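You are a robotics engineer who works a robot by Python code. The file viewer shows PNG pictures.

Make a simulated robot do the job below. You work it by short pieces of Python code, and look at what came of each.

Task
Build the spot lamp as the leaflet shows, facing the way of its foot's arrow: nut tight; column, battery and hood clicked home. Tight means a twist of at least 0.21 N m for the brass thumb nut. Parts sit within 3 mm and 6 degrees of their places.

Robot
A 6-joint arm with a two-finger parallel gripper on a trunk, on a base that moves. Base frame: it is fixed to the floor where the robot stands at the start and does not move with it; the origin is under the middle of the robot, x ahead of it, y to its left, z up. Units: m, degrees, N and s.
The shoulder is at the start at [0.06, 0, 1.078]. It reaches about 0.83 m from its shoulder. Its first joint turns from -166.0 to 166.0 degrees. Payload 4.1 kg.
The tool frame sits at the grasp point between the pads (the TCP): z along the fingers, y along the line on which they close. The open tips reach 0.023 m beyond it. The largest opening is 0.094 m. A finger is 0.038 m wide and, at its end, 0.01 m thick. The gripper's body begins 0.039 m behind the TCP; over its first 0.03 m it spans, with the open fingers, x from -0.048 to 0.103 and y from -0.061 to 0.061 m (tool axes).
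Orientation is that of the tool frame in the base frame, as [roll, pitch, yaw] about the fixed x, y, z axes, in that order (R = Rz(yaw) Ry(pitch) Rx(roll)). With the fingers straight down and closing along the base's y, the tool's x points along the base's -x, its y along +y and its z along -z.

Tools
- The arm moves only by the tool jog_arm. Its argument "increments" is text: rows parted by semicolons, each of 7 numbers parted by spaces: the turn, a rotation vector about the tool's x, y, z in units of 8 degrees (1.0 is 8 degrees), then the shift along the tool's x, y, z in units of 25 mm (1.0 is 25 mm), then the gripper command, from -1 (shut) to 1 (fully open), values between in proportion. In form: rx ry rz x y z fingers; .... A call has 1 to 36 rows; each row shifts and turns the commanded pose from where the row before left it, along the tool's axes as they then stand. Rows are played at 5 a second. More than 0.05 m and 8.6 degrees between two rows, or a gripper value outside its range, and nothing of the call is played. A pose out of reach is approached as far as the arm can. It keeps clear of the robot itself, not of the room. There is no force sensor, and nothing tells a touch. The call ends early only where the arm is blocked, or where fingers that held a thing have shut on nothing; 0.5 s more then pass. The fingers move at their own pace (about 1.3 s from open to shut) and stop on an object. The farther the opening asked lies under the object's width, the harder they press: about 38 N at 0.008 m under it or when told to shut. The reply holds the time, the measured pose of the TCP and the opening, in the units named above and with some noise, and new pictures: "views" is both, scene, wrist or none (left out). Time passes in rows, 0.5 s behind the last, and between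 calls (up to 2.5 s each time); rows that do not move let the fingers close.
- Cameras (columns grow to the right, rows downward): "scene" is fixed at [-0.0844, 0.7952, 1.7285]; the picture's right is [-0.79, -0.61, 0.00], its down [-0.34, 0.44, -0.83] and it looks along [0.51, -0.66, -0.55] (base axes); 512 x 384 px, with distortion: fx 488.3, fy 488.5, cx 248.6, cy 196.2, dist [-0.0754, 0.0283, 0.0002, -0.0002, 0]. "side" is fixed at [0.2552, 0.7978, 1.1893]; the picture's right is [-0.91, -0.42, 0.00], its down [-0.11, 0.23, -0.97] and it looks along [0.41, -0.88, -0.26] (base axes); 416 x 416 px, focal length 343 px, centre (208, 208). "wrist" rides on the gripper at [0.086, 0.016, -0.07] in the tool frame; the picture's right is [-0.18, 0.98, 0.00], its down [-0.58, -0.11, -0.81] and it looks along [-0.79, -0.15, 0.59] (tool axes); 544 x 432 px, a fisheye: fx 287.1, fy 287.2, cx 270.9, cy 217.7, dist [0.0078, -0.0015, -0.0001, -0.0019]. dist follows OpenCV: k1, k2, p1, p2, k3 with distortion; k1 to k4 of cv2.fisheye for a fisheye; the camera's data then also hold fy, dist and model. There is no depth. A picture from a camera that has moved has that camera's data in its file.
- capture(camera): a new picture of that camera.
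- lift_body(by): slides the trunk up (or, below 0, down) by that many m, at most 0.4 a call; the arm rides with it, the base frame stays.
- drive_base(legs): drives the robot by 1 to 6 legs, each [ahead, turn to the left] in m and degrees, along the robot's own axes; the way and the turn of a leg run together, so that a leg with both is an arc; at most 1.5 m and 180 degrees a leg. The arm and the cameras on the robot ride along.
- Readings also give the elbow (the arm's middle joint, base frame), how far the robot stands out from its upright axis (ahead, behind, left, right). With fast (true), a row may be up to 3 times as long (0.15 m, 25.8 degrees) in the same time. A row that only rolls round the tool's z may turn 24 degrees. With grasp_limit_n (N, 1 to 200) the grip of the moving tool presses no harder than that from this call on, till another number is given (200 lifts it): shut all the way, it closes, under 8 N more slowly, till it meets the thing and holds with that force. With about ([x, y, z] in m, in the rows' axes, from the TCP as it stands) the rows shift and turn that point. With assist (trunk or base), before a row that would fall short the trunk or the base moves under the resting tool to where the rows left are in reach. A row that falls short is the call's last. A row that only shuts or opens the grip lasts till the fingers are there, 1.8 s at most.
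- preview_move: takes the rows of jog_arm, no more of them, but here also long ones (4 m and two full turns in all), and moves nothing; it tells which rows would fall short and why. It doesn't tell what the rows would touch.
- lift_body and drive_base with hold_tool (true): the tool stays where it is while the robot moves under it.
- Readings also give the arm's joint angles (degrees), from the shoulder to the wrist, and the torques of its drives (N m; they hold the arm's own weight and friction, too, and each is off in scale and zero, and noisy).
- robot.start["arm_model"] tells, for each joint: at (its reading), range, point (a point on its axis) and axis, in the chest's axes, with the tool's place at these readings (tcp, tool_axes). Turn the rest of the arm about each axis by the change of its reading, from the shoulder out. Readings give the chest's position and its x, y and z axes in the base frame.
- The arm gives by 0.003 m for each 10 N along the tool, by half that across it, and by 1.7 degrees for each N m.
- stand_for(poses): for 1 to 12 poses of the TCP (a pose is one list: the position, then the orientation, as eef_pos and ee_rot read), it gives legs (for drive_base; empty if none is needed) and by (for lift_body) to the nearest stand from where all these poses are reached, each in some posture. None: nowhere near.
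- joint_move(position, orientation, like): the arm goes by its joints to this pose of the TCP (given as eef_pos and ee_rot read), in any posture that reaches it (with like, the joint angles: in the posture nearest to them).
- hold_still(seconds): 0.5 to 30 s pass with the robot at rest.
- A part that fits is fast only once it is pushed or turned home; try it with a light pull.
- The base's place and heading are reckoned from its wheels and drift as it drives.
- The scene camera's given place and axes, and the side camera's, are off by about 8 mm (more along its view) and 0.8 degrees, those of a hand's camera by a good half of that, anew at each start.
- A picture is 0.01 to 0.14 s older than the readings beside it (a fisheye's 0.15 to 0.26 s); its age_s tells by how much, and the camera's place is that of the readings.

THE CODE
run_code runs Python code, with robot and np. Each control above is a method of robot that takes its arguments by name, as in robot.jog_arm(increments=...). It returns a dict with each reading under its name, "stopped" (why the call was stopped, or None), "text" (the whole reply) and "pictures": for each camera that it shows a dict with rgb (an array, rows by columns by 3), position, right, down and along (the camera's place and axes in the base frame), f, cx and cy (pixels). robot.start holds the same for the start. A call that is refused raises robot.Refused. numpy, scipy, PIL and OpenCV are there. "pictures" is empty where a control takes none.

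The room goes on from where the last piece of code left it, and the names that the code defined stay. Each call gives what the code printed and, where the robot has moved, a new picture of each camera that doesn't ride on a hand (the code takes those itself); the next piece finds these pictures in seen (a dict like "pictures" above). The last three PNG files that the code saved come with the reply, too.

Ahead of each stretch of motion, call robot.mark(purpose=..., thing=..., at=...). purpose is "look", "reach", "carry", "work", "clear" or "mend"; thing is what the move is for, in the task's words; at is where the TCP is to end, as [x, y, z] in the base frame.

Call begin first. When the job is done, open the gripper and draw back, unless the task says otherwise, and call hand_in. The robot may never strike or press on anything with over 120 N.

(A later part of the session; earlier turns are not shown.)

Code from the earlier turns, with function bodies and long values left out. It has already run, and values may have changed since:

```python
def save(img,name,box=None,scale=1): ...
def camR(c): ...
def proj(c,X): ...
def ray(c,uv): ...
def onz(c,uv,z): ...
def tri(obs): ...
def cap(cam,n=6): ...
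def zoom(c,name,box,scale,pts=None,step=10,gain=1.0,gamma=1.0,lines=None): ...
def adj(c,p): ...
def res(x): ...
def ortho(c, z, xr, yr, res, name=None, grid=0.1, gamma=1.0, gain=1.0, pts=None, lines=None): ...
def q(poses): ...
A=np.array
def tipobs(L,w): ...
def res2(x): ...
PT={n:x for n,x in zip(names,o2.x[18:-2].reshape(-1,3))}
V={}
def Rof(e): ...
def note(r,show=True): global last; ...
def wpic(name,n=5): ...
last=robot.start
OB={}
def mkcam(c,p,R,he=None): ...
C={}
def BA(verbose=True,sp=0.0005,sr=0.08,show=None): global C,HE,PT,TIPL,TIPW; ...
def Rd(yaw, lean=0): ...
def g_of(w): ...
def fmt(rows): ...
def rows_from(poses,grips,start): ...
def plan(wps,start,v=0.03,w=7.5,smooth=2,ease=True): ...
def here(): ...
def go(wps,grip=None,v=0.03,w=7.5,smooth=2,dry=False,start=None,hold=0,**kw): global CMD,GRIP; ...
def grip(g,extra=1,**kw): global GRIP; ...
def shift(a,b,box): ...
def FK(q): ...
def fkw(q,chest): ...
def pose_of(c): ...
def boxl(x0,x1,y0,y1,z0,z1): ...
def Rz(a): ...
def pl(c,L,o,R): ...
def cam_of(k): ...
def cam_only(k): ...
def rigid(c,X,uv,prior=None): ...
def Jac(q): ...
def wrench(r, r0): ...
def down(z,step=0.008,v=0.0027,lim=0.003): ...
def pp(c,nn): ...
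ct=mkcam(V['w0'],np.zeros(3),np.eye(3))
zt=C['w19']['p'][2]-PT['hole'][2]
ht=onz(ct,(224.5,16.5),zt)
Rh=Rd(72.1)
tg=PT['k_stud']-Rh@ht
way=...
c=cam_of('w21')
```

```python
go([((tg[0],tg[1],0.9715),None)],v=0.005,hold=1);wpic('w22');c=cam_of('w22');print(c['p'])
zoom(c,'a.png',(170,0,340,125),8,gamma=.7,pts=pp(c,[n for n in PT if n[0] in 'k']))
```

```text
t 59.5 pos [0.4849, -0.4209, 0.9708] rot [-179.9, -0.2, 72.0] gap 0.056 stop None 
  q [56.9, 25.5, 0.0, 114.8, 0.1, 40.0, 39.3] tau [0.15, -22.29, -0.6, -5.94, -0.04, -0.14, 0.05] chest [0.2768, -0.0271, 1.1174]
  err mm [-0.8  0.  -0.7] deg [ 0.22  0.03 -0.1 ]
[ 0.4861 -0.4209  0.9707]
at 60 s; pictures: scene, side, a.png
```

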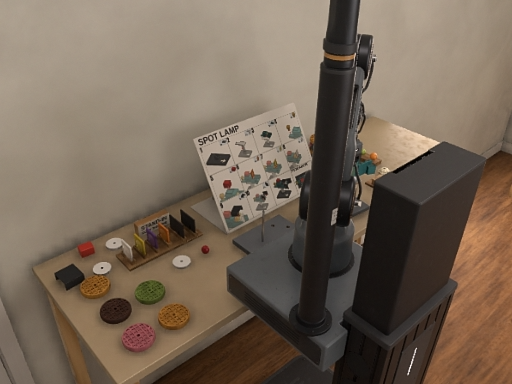

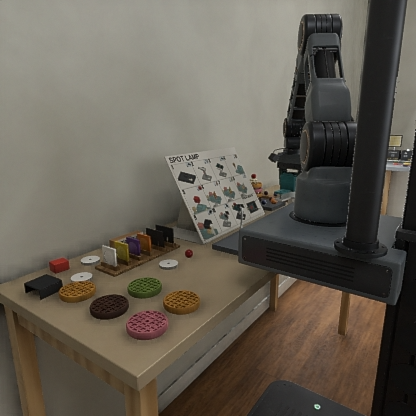

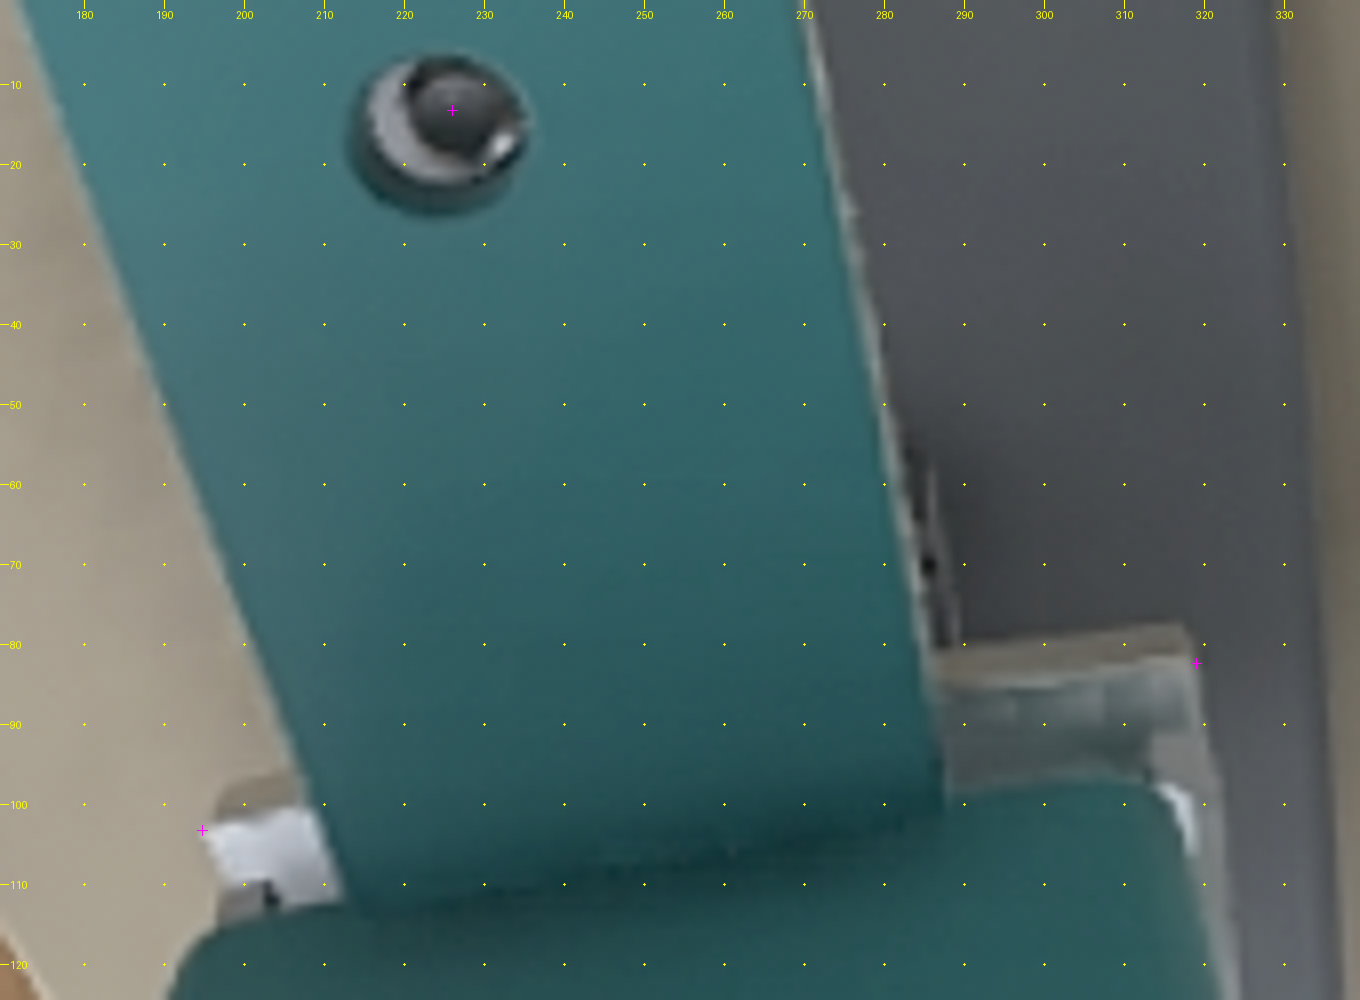

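```python
print(onz(ct,(226.7,13),0.040),onz(ct,(194.5,102.3),0.0592),onz(ct,(318.7,81.3),0.0592))
r0=last
down(0.9465,step=0.0125,v=0.0025,lim=0.0015)
wpic('w23');c=cam_of('w23');print(c['p'])
zoom(c,'a.png',(150,0,370,200),6,gamma=.7,pts=pp(c,[n for n in PT if n[0] in 'k']))
```

```text
[ 0.0724 -0.0008  0.04  ] [ 0.027  -0.0331  0.0592] [0.0269 0.0306 0.0592]
t 60.8 pos [0.4856, -0.4216, 0.96] rot [-179.9, -0.3, 72.0] gap 0.056 stop None 
  q [56.9, 27.1, 0.0, 114.9, 0.1, 38.3, 39.3] tau [0.36, -23.01, -0.66, -5.5, -0.03, -0.17, 0.02] chest [0.2769, -0.0271, 1.1174]
  err mm [-0.1 -0.7  1. ] deg [ 0.32  0.   -0.1 ]
  F [-1.79  2.97  1.53 -0.53 -0.38  0.03]
t 62.0 pos [0.4857, -0.4211, 0.9521] rot [179.9, -0.1, 72.0] gap 0.056 stop None 
  q [57.0, 28.0, 0.0, 115.1, 0.2, 36.9, 39.1] tau [0.37, -15.72, -0.62, -3.8, -0.07, -0.34, -0.01] chest [0.2776, -0.0275, 1.1179]
  err mm [ 0.  -0.2  5.6] deg [ 0.06 -0.13 -0.1 ]
  F [  1.49  -5.68 -16.37   0.83   0.16   0.06]
resists
[ 0.4862 -0.4214  0.9522]
at 62 s; pictures: scene, side, a.png
```

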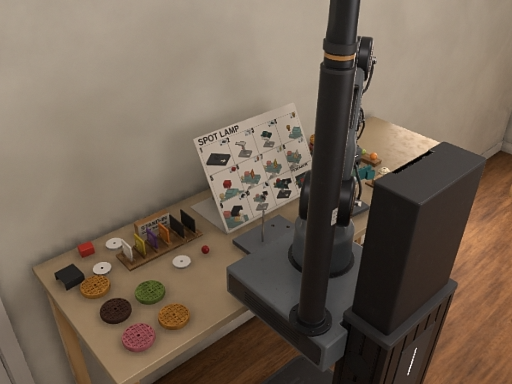

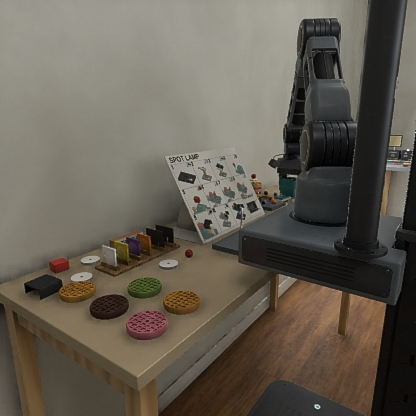

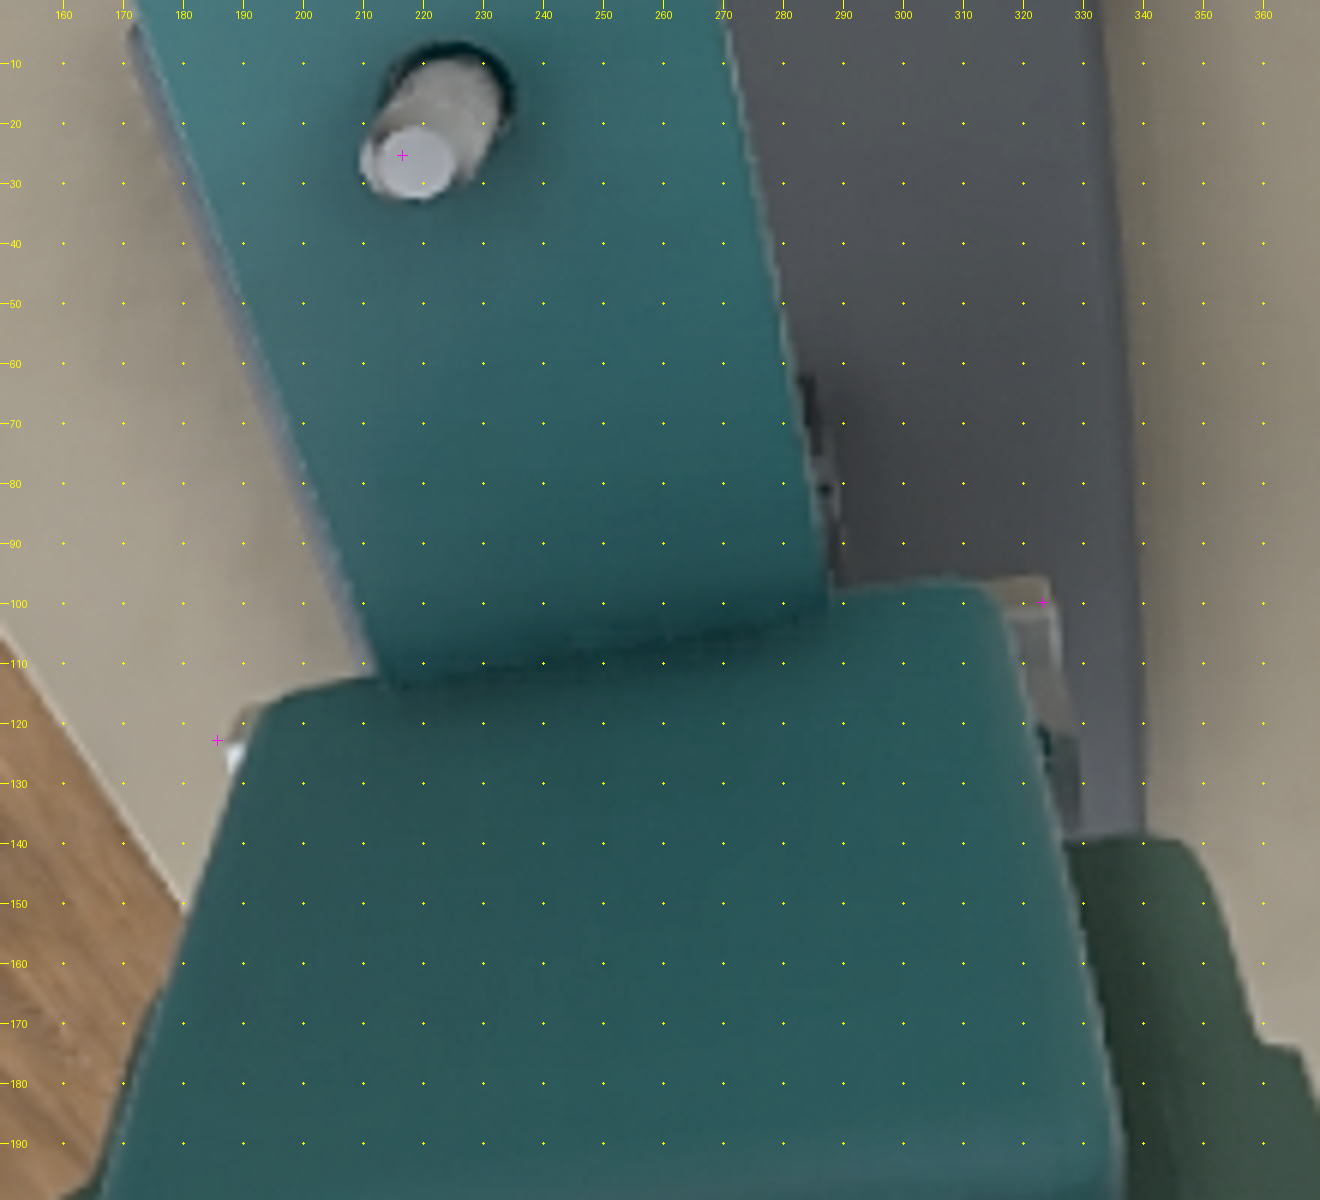

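```python
def onplane(c,uv,p0,n):
    d=ray(c,uv);return c['position']+d*((A(p0)-c['position'])@A(n))/(d@A(n))
print('bottom edge',onplane(ct,(303,96.8),(0.033,0,0),(1,0,0)),onplane(ct,(203,114),(0.033,0,0),(1,0,0)))
for uv in [(369,136),(390,137),(407,170),(414,170.5),(438,232),(407,242),(443,233),(454,260)]: print(uv,onplane(ct,uv,(0.0187,0,0),(1,0,0)))
c=C['w17'];print('nut dia',np.linalg.norm(onz(c,(202.6,25),.828)-onz(c,(232,25),.828)))
def circ(p,r,n=40): t=np.linspace(0,2*np.pi,n);return A(p)+r*np.stack([np.cos(t),np.sin(t),0*t],1)
n=PT['nut'];L=[circ(n,.014),circ(n-A([0,0,.014]),.014),circ(n-A([0,0,.031]),.008)]
zoom(C['w0'],'a.png',(280,142,308,172),25,step=5,lines=[proj(C['w0'],l) for l in L]);zoom(C['w3'],'b.png',(425,35,463,70),22,step=5,lines=[proj(C['w3'],l) for l in L]);zoom(C['D'],'c.png',(256,218,275,236),35,step=5,lines=[proj(C['D'],l) for l in L])
```

```text
bottom edge [0.033  0.0215 0.0353] [ 0.033  -0.0216  0.0351]
(369, 136) [0.0187 0.0466 0.0227]
(390, 137) [0.0187 0.0553 0.021 ]
(407, 170) [0.0187 0.0564 0.0015]
(414, 170.5) [0.0187 0.059  0.0009]
(438, 232) [ 0.0187  0.059  -0.0261]
(407, 242) [ 0.0187  0.0476 -0.0282]
(443, 233) [ 0.0187  0.0606 -0.0267]
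(454, 260) [ 0.0187  0.0613 -0.0365]
nut dia 0.02730738023557667
at 62 s; pictures: a.png, b.png, c.png
```

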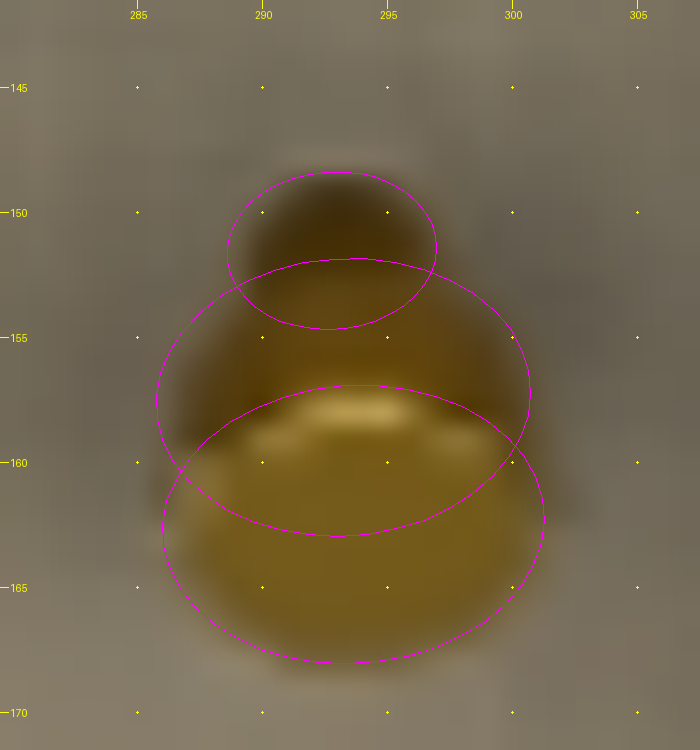

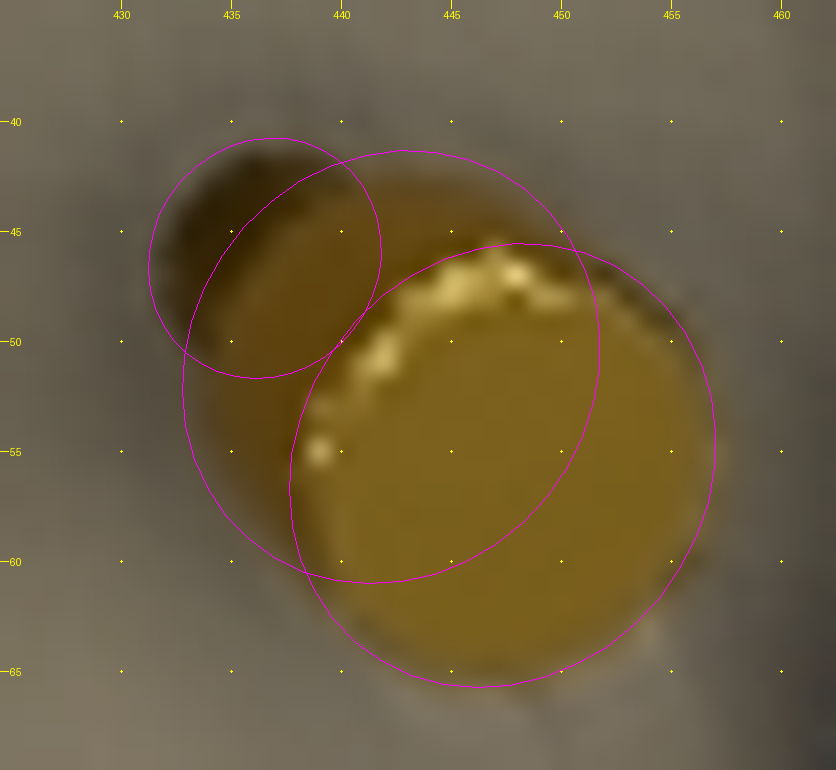

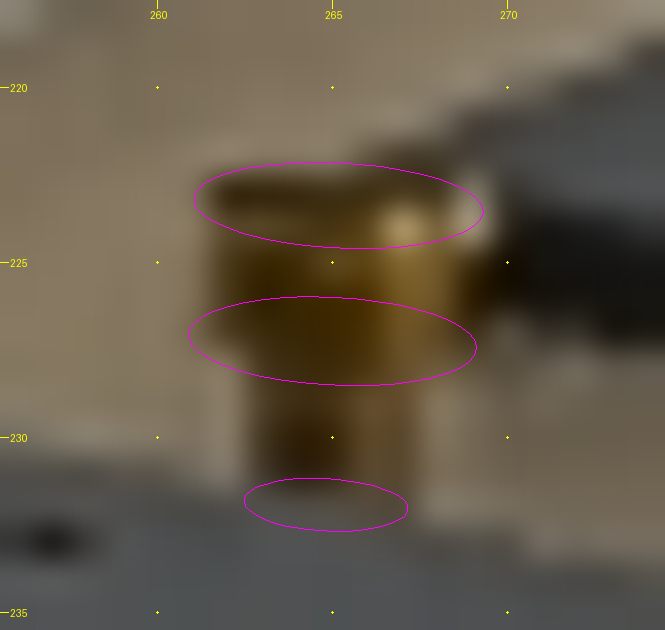

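```python
for z in(.038,.040,.042): a,b=onz(ct,(186.8,123.8),z),onz(ct,(325.3,100.3),z);print(z,a,b,np.linalg.norm(a-b))
robot.mark(purpose='clear',thing='lamp head',at=[0.486,-0.421,1.02])
go([((tg[0],tg[1],0.9515),None)],v=0.005,smooth=0,grip=g_of(0.078),hold=4);wpic('w24')
print(shift(V['w23'],V['w24'],(190,80,320,260)),shift(V['w23'],V['w24'],(420,20,544,260)))
go([((tg[0],tg[1],1.02),None)],v=0.02,hold=1);wpic('w25')
robot.mark(purpose='reach',thing='brass thumb nut',at=[0.5435,-0.308,0.839])
go([((0.5435,-0.308,1.01),Rd(170)),((0.5435,-0.308,0.97),Rd(222)),((0.5435,-0.308,0.905),None,0.015)],grip=g_of(0.046),hold=2);wpic('w26')
c=cam_of('w25');zoom(c,'a.png',(150,0,400,260),5,gain=1.4,gamma=.8,pts=pp(c,[n for n in PT if n[0] in 'k']))
c=cam_of('w26');zoom(c,'b.png',(0,0,544,432),2.6,step=20,gamma=.8,pts=pp(c,['nut','h1','h2','h3','k_stud']))
zoom(V['w24'],'c.png',(150,0,370,200),6,gamma=.7)
```

```text
0.038 [ 0.028 -0.032  0.038] [0.0284 0.0309 0.038 ] 0.06290239401245196
0.04 [ 0.0268 -0.033   0.04  ] [0.0272 0.0311 0.04  ] 0.06407216844130204
0.042 [ 0.0255 -0.0339  0.042 ] [0.0259 0.0313 0.042 ] 0.06524194287015211
t 63.1 pos [0.4842, -0.4205, 0.9531] rot [179.9, -0.1, 72.0] gap 0.0778 stop None 
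  q [57.0, 27.8, 0.0, 115.2, 0.2, 37.1, 39.1] tau [0.22, -21.19, -0.63, -4.84, -0.02, -0.13, 0.02] chest [0.2779, -0.028, 1.1177]
  err mm [-1.5  0.4  1.6] deg [ 0.06 -0.13 -0.1 ]
(array([ 0.3 , -2.12], dtype=float32), 0.956) (array([-0.54, -0.78], dtype=float32), 0.988)
t 64.6 pos [0.4832, -0.4201, 1.0197] rot [179.9, -0.1, 72.0] gap 0.0778 stop None 
  q [57.1, 19.4, 0.0, 113.6, 0.2, 47.0, 39.0] tau [0.57, -18.8, -0.65, -5.87, 0.02, -0.06, 0.0] chest [0.2778, -0.0279, 1.1177]
  err mm [-2.5  0.8 -0.3] deg [ 0.06 -0.13 -0.1 ]
t 70.6 pos [0.5416, -0.3063, 0.9057] rot [179.9, -0.1, -138.4] gap 0.0458 stop None 
  q [40.5, 27.1, 0.0, 130.0, -0.3, 23.0, -93.7] tau [0.26, -18.18, -0.61, -3.47, -0.05, -0.22, 0.03] chest [0.2778, -0.0279, 1.1177]
  err mm [-1.9  1.7  0.7] deg [ 0.01  0.14 -0.4 ]
at 71 s; pictures: scene, side, a.png, b.png, c.png
```

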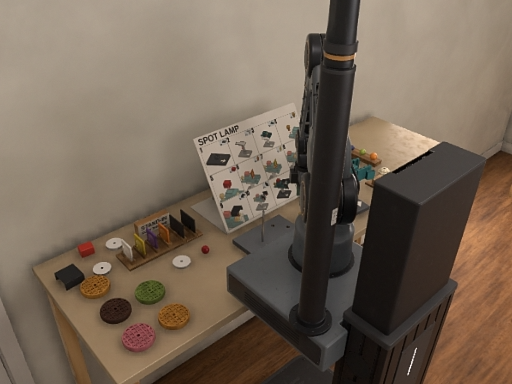

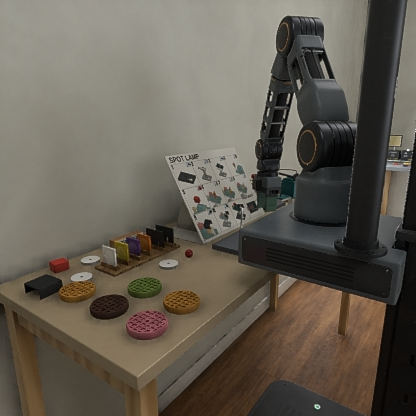

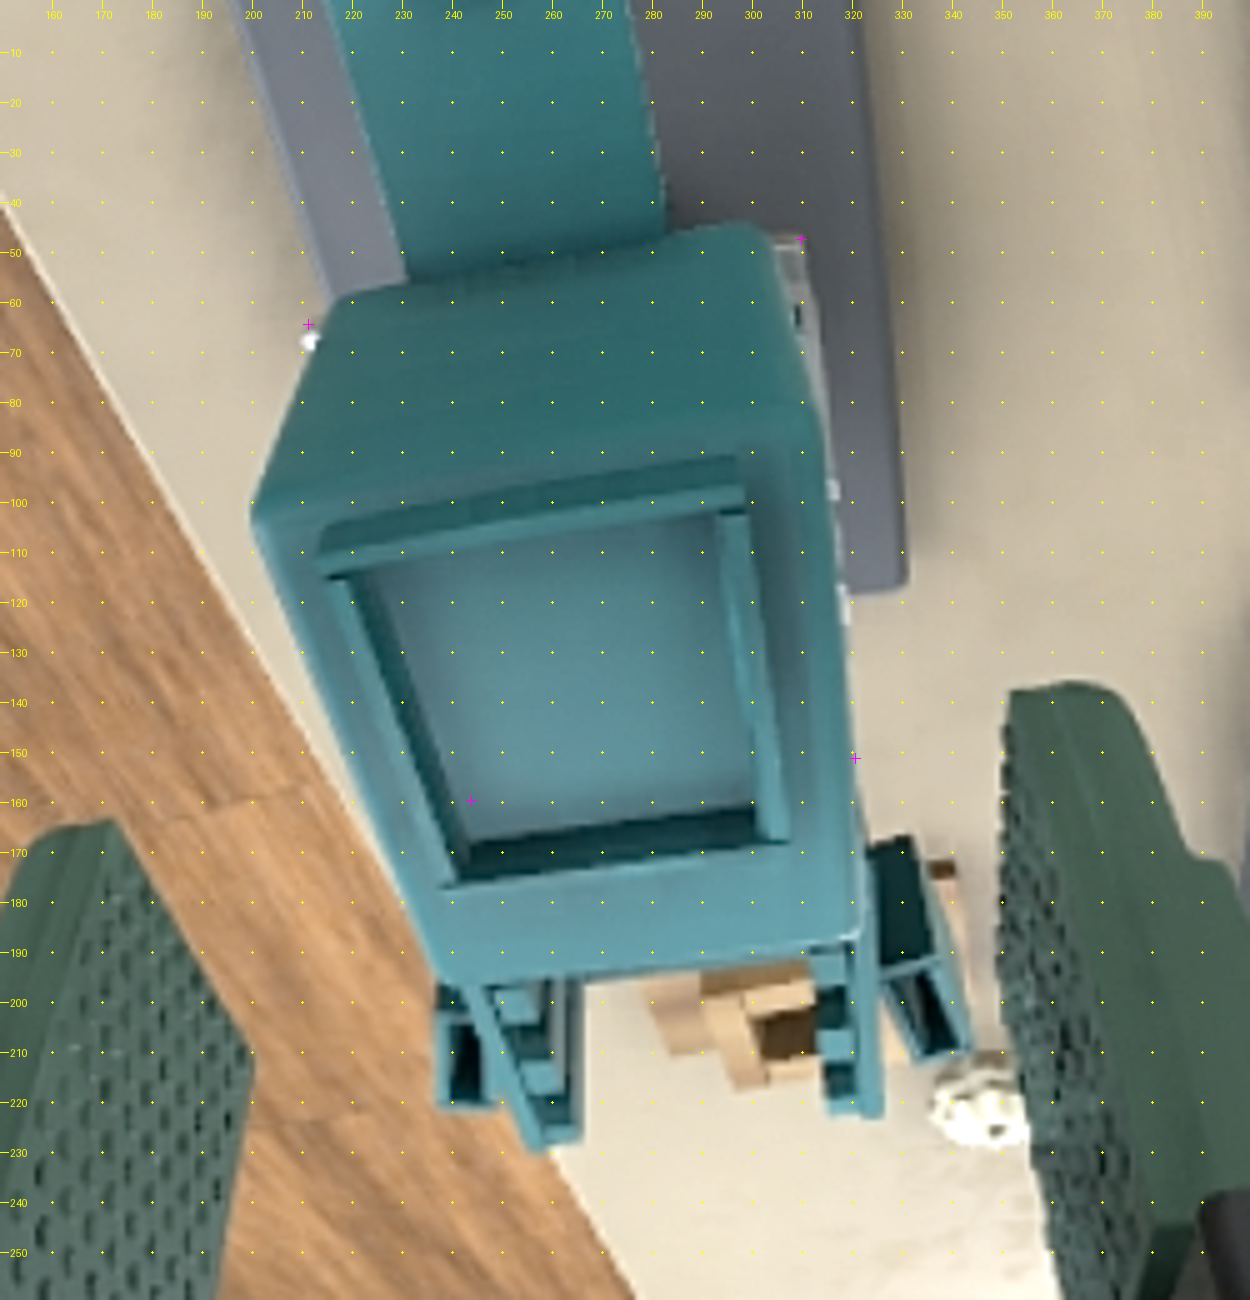

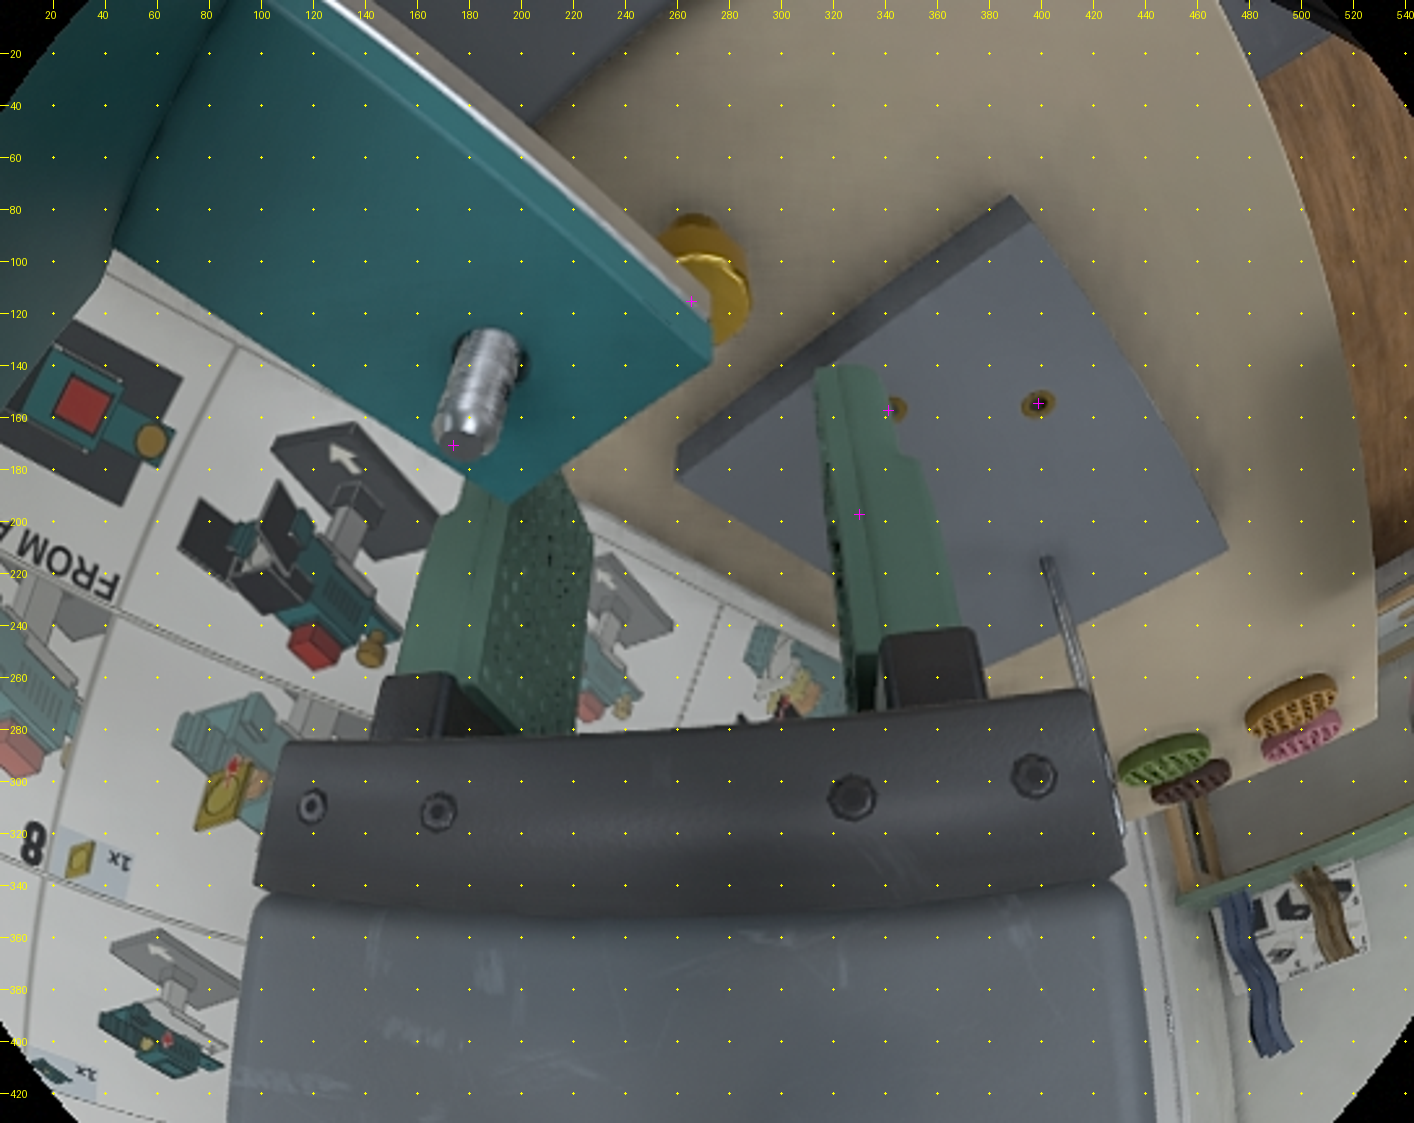

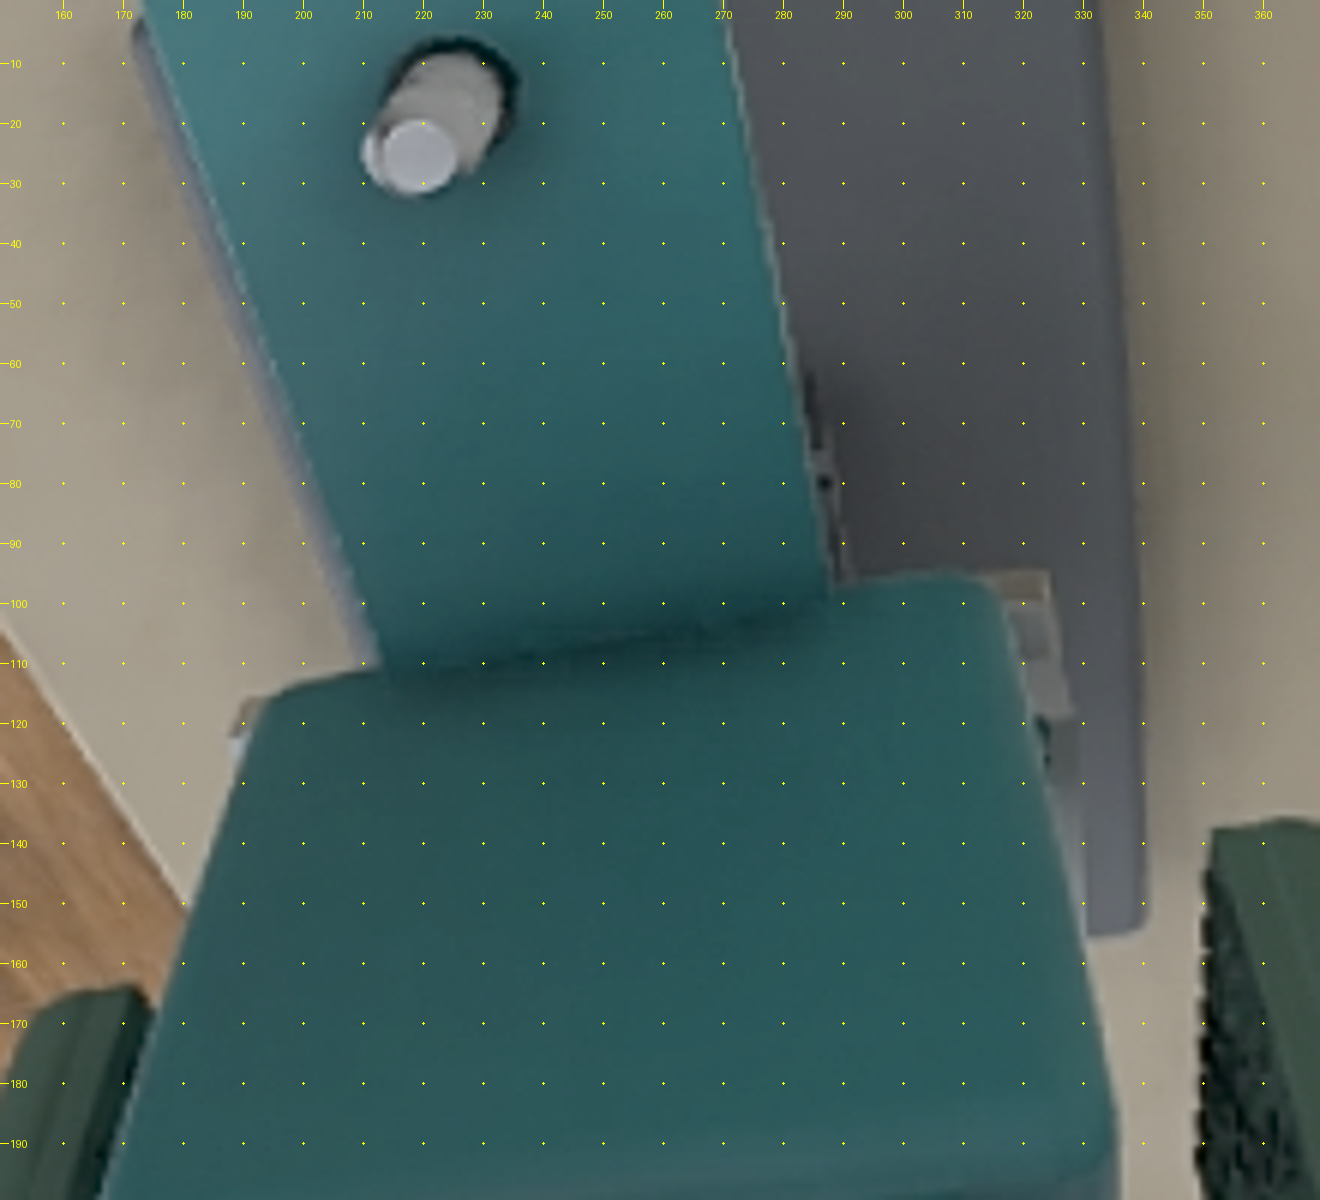

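```python
c=cam_of('w26');print(c['p']);zt=c['p'][2]-0.9175
for uv in [(273,139),(196,192.5),(43,95),(187.5,136.5)]: print(onz(ct,uv,zt))
print('stud',onz(ct,(178,170),c['p'][2]-0.931))
n=PT['nut'];L=[circ(n,.013),circ(n-A([0,0,.014]),.013),circ(n-A([0,0,.030]),.0075)]
zoom(c,'a.png',(150,70,300,200),8,gamma=.8,lines=[proj(c,l) for l in L])
```

```text
[ 0.5425 -0.3074  0.9057]
[ 0.0495  0.0117 -0.0118]
[ 0.0336 -0.0154 -0.0118]
[ 0.0807 -0.0437 -0.0118]
[ 0.0549 -0.0095 -0.0118]
stud [ 0.0558 -0.0085 -0.0253]
at 71 s; pictures: a.png
```

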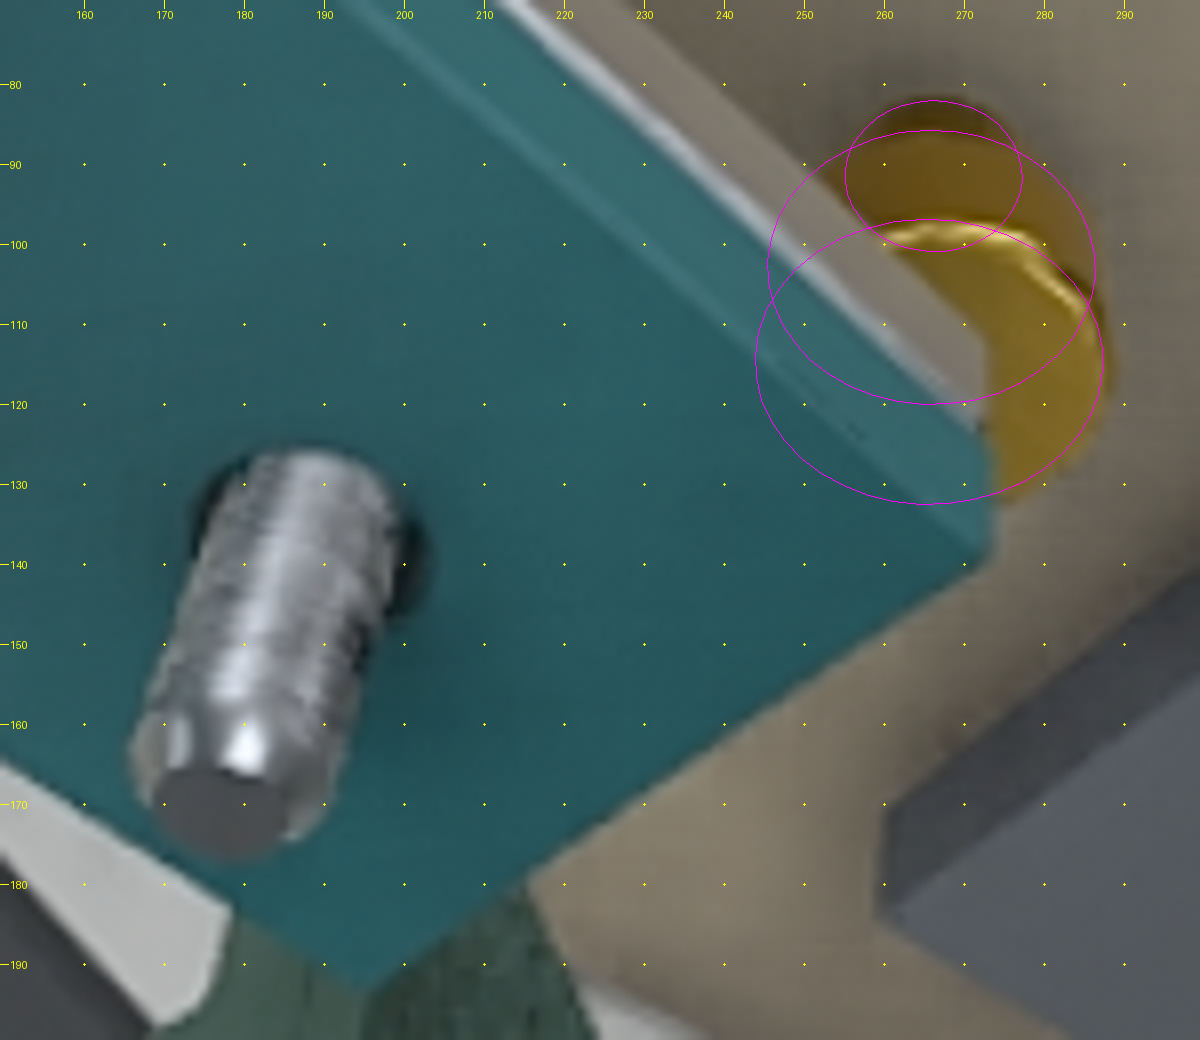

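```python
CMD=[c['p'].copy(),c['Rt'].copy()];r0=last
go([((0.5432,-0.3077,0.885),Rd(222))],v=0.008,smooth=1)
ok=down(0.839,step=0.023,v=0.005,lim=0.003)
wpic('w27');c=cam_of('w27');print(c['p'])
zoom(c,'a.png',(0,0,544,432),2,step=20,gamma=.8)
zoom(c,'b.png',(180,90,340,210),8,gamma=.8,lines=[proj(c,l) for l in L])
```

```text
t 71.7 pos [0.5433, -0.3082, 0.8855] rot [179.8, 0.0, -137.7] gap 0.0458 stop None 
  q [40.6, 30.9, 0.0, 129.1, -0.3, 20.1, -94.3] tau [-0.09, -19.56, -0.69, -3.26, -0.11, -0.16, 0.05] chest [0.278, -0.028, 1.1177]
  err mm [ 0.1 -0.5  0.5] deg [0.15 0.13 0.3 ]
t 73.2 pos [0.5442, -0.308, 0.8627] rot [179.9, 0.0, -137.7] gap 0.0458 stop None 
  q [40.2, 35.2, 0.0, 128.0, -0.4, 16.9, -93.7] tau [-0.15, -19.6, -0.6, -2.63, -0.01, -0.21, 0.05] chest [0.2779, -0.028, 1.1177]
  err mm [ 1.  -0.3  0.7] deg [0.07 0.07 0.3 ]
  F [-2.04  4.63  5.31 -0.77 -0.41 -0.02]
t 74.4 pos [0.5458, -0.3079, 0.8396] rot [179.8, 0.0, -137.7] gap 0.0458 stop None 
  q [40.3, 39.4, 0.0, 127.0, -0.4, 13.8, -93.8] tau [0.2, -21.64, -0.57, -2.54, -0.04, -0.16, 0.03] chest [0.2777, -0.028, 1.1177]
  err mm [ 2.6 -0.2  0.6] deg [0.15 0.13 0.3 ]
  F [-4.3   5.78 12.47 -0.95 -0.76  0.  ]
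[ 0.5448 -0.3077  0.8397]
at 74 s; pictures: scene, side, a.png, b.png
```

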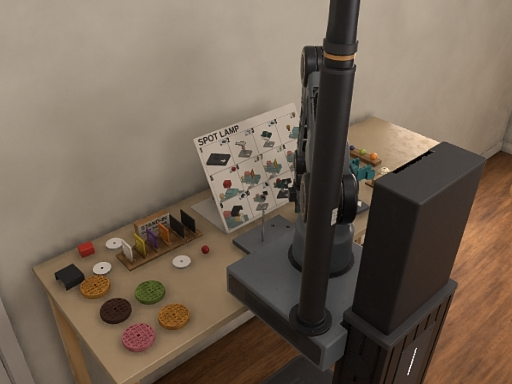

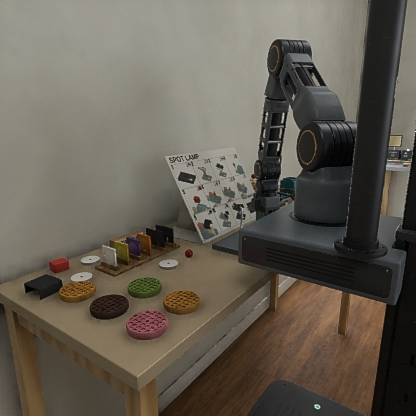

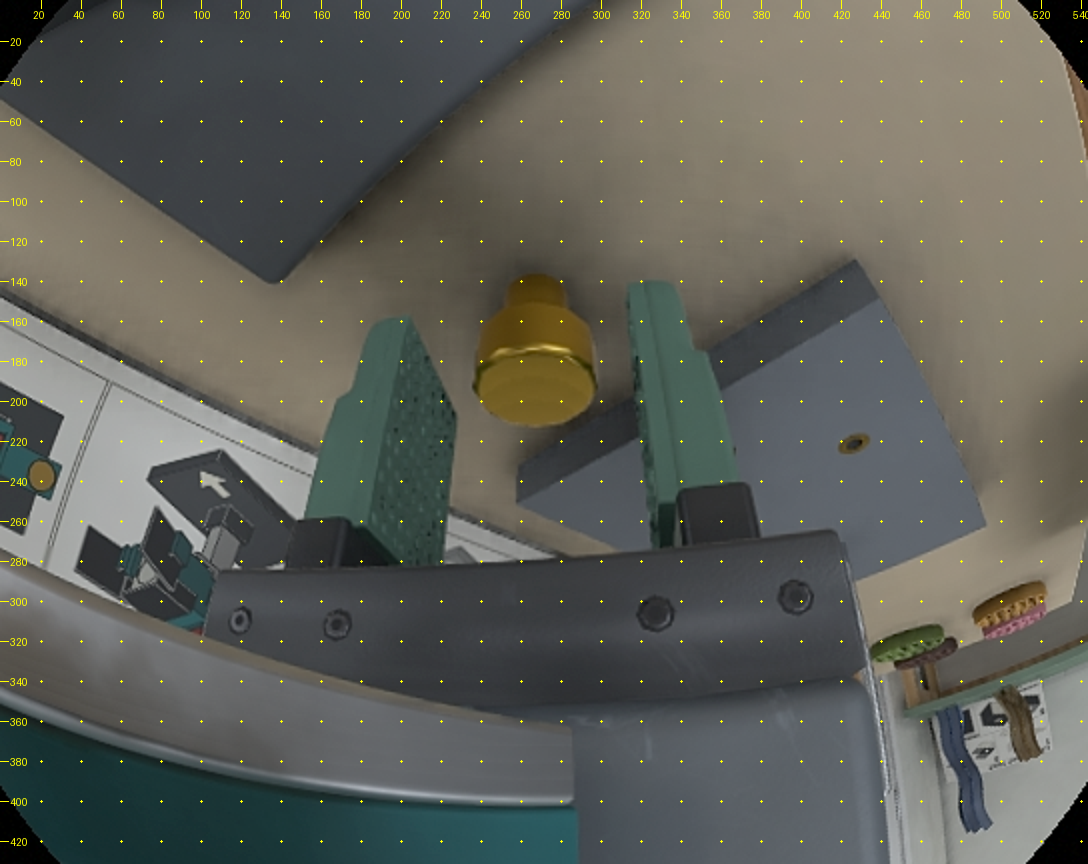

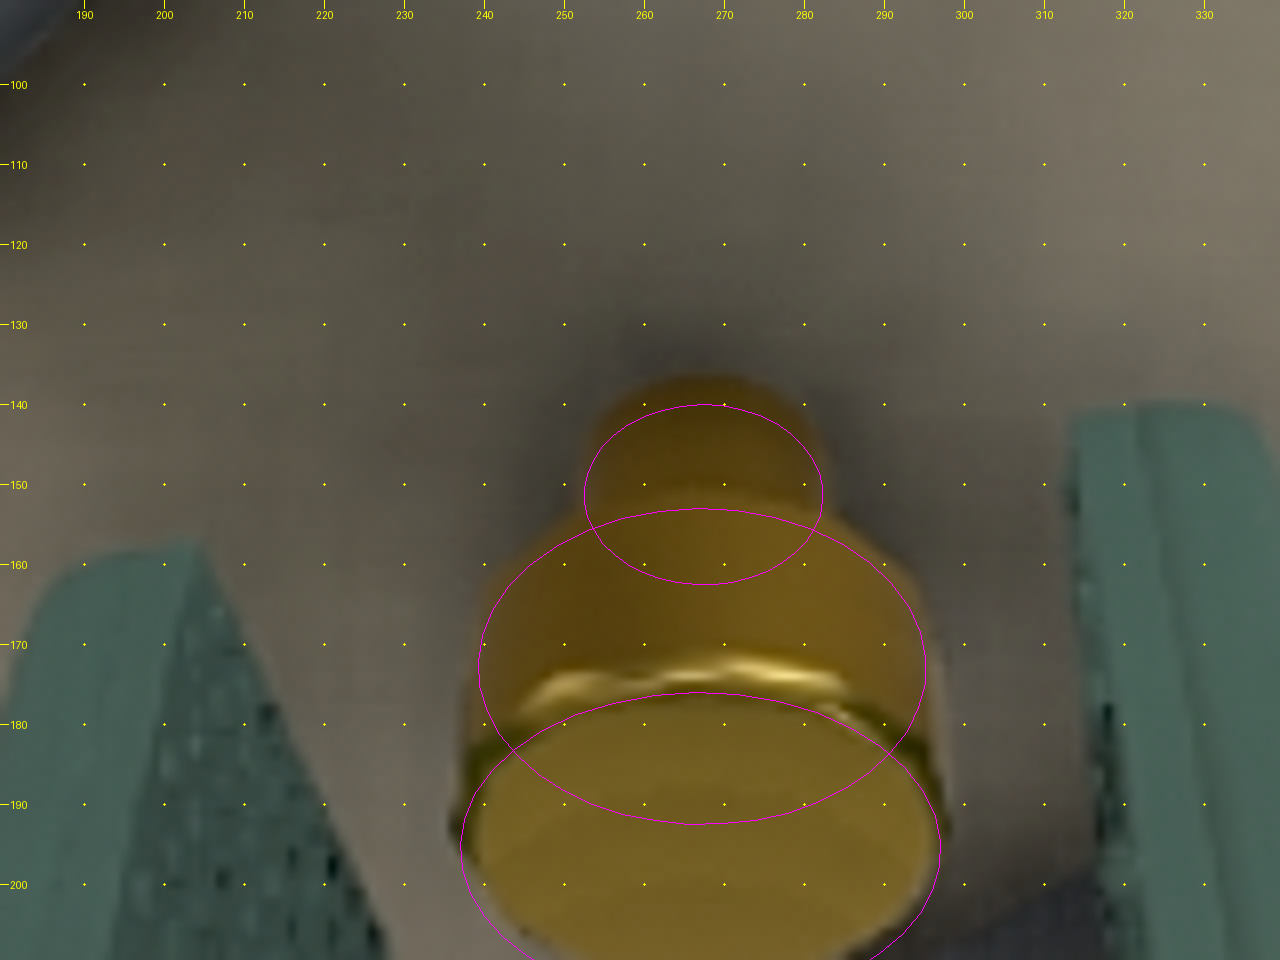

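```python
CMD=[c['p'].copy(),c['Rt'].copy()]
go([((0.5434,-0.308,0.8385),Rd(222.3))],smooth=0,hold=0)
grip(-1,extra=1);wpic('w28')
robot.mark(purpose='carry',thing='brass thumb nut',at=[0.5074,-0.3516,0.972])
go([((0.5434,-0.308,0.91),None,0.008),((0.5434,-0.308,0.985),None,0.018),((0.5074,-0.3516,0.987),Rd(285))],hold=2,w=7.5)
wpic('w29');c=cam_of('w29');print(c['p'])
Lt=[circ((0,0,.0095),.013),circ((0,0,.0235),.013),circ((0,0,.0415),.0075)]
zoom(V['w28'],'a.png',(200,110,330,230),8,gamma=.8,lines=[proj(ct,l) for l in Lt])
zoom(c,'b.png',(200,100,330,230),8,gamma=.8,lines=[proj(ct,l) for l in Lt],pts=pp(c,['k_stud']))
zoom(c,'c.png',(0,0,544,290),2.9,step=20,gamma=.8)
```

```text
t 74.9 pos [0.5428, -0.3074, 0.8377] rot [-179.6, -0.1, -137.7] gap 0.0458 stop None 
  q [40.6, 39.6, 0.0, 127.4, -0.4, 12.6, -94.1] tau [0.38, -21.47, -0.62, -2.31, -0.01, -0.2, 0.0] chest [0.2775, -0.0279, 1.1177]
  err mm [-0.6  0.6 -0.8] deg [-0.36 -0.2   0.  ]
t 76.1 pos [0.5429, -0.3074, 0.8377] rot [-179.6, -0.1, -137.7] gap 0.0263 stop None 
  q [40.6, 39.6, 0.0, 127.4, -0.5, 12.6, -94.1] tau [0.26, -20.72, -0.56, -2.32, -0.03, -0.09, 0.02] chest [0.2776, -0.0279, 1.1177]
t 81.5 pos [0.5055, -0.3523, 0.9862] rot [-179.9, -0.1, -75.0] gap 0.0263 stop None 
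  q [49.8, 15.9, 0.0, 126.2, -0.1, 37.7, -166.4] tau [-0.13, -18.33, -0.54, -4.95, -0.09, -0.19, 0.06] chest [0.2776, -0.0278, 1.1177]
  err mm [-1.9 -0.7 -0.8] deg [-0.07 -0.12  0.  ]
[ 0.5055 -0.3532  0.9868]
at 81 s; pictures: scene, side, a.png, b.png, c.png
```

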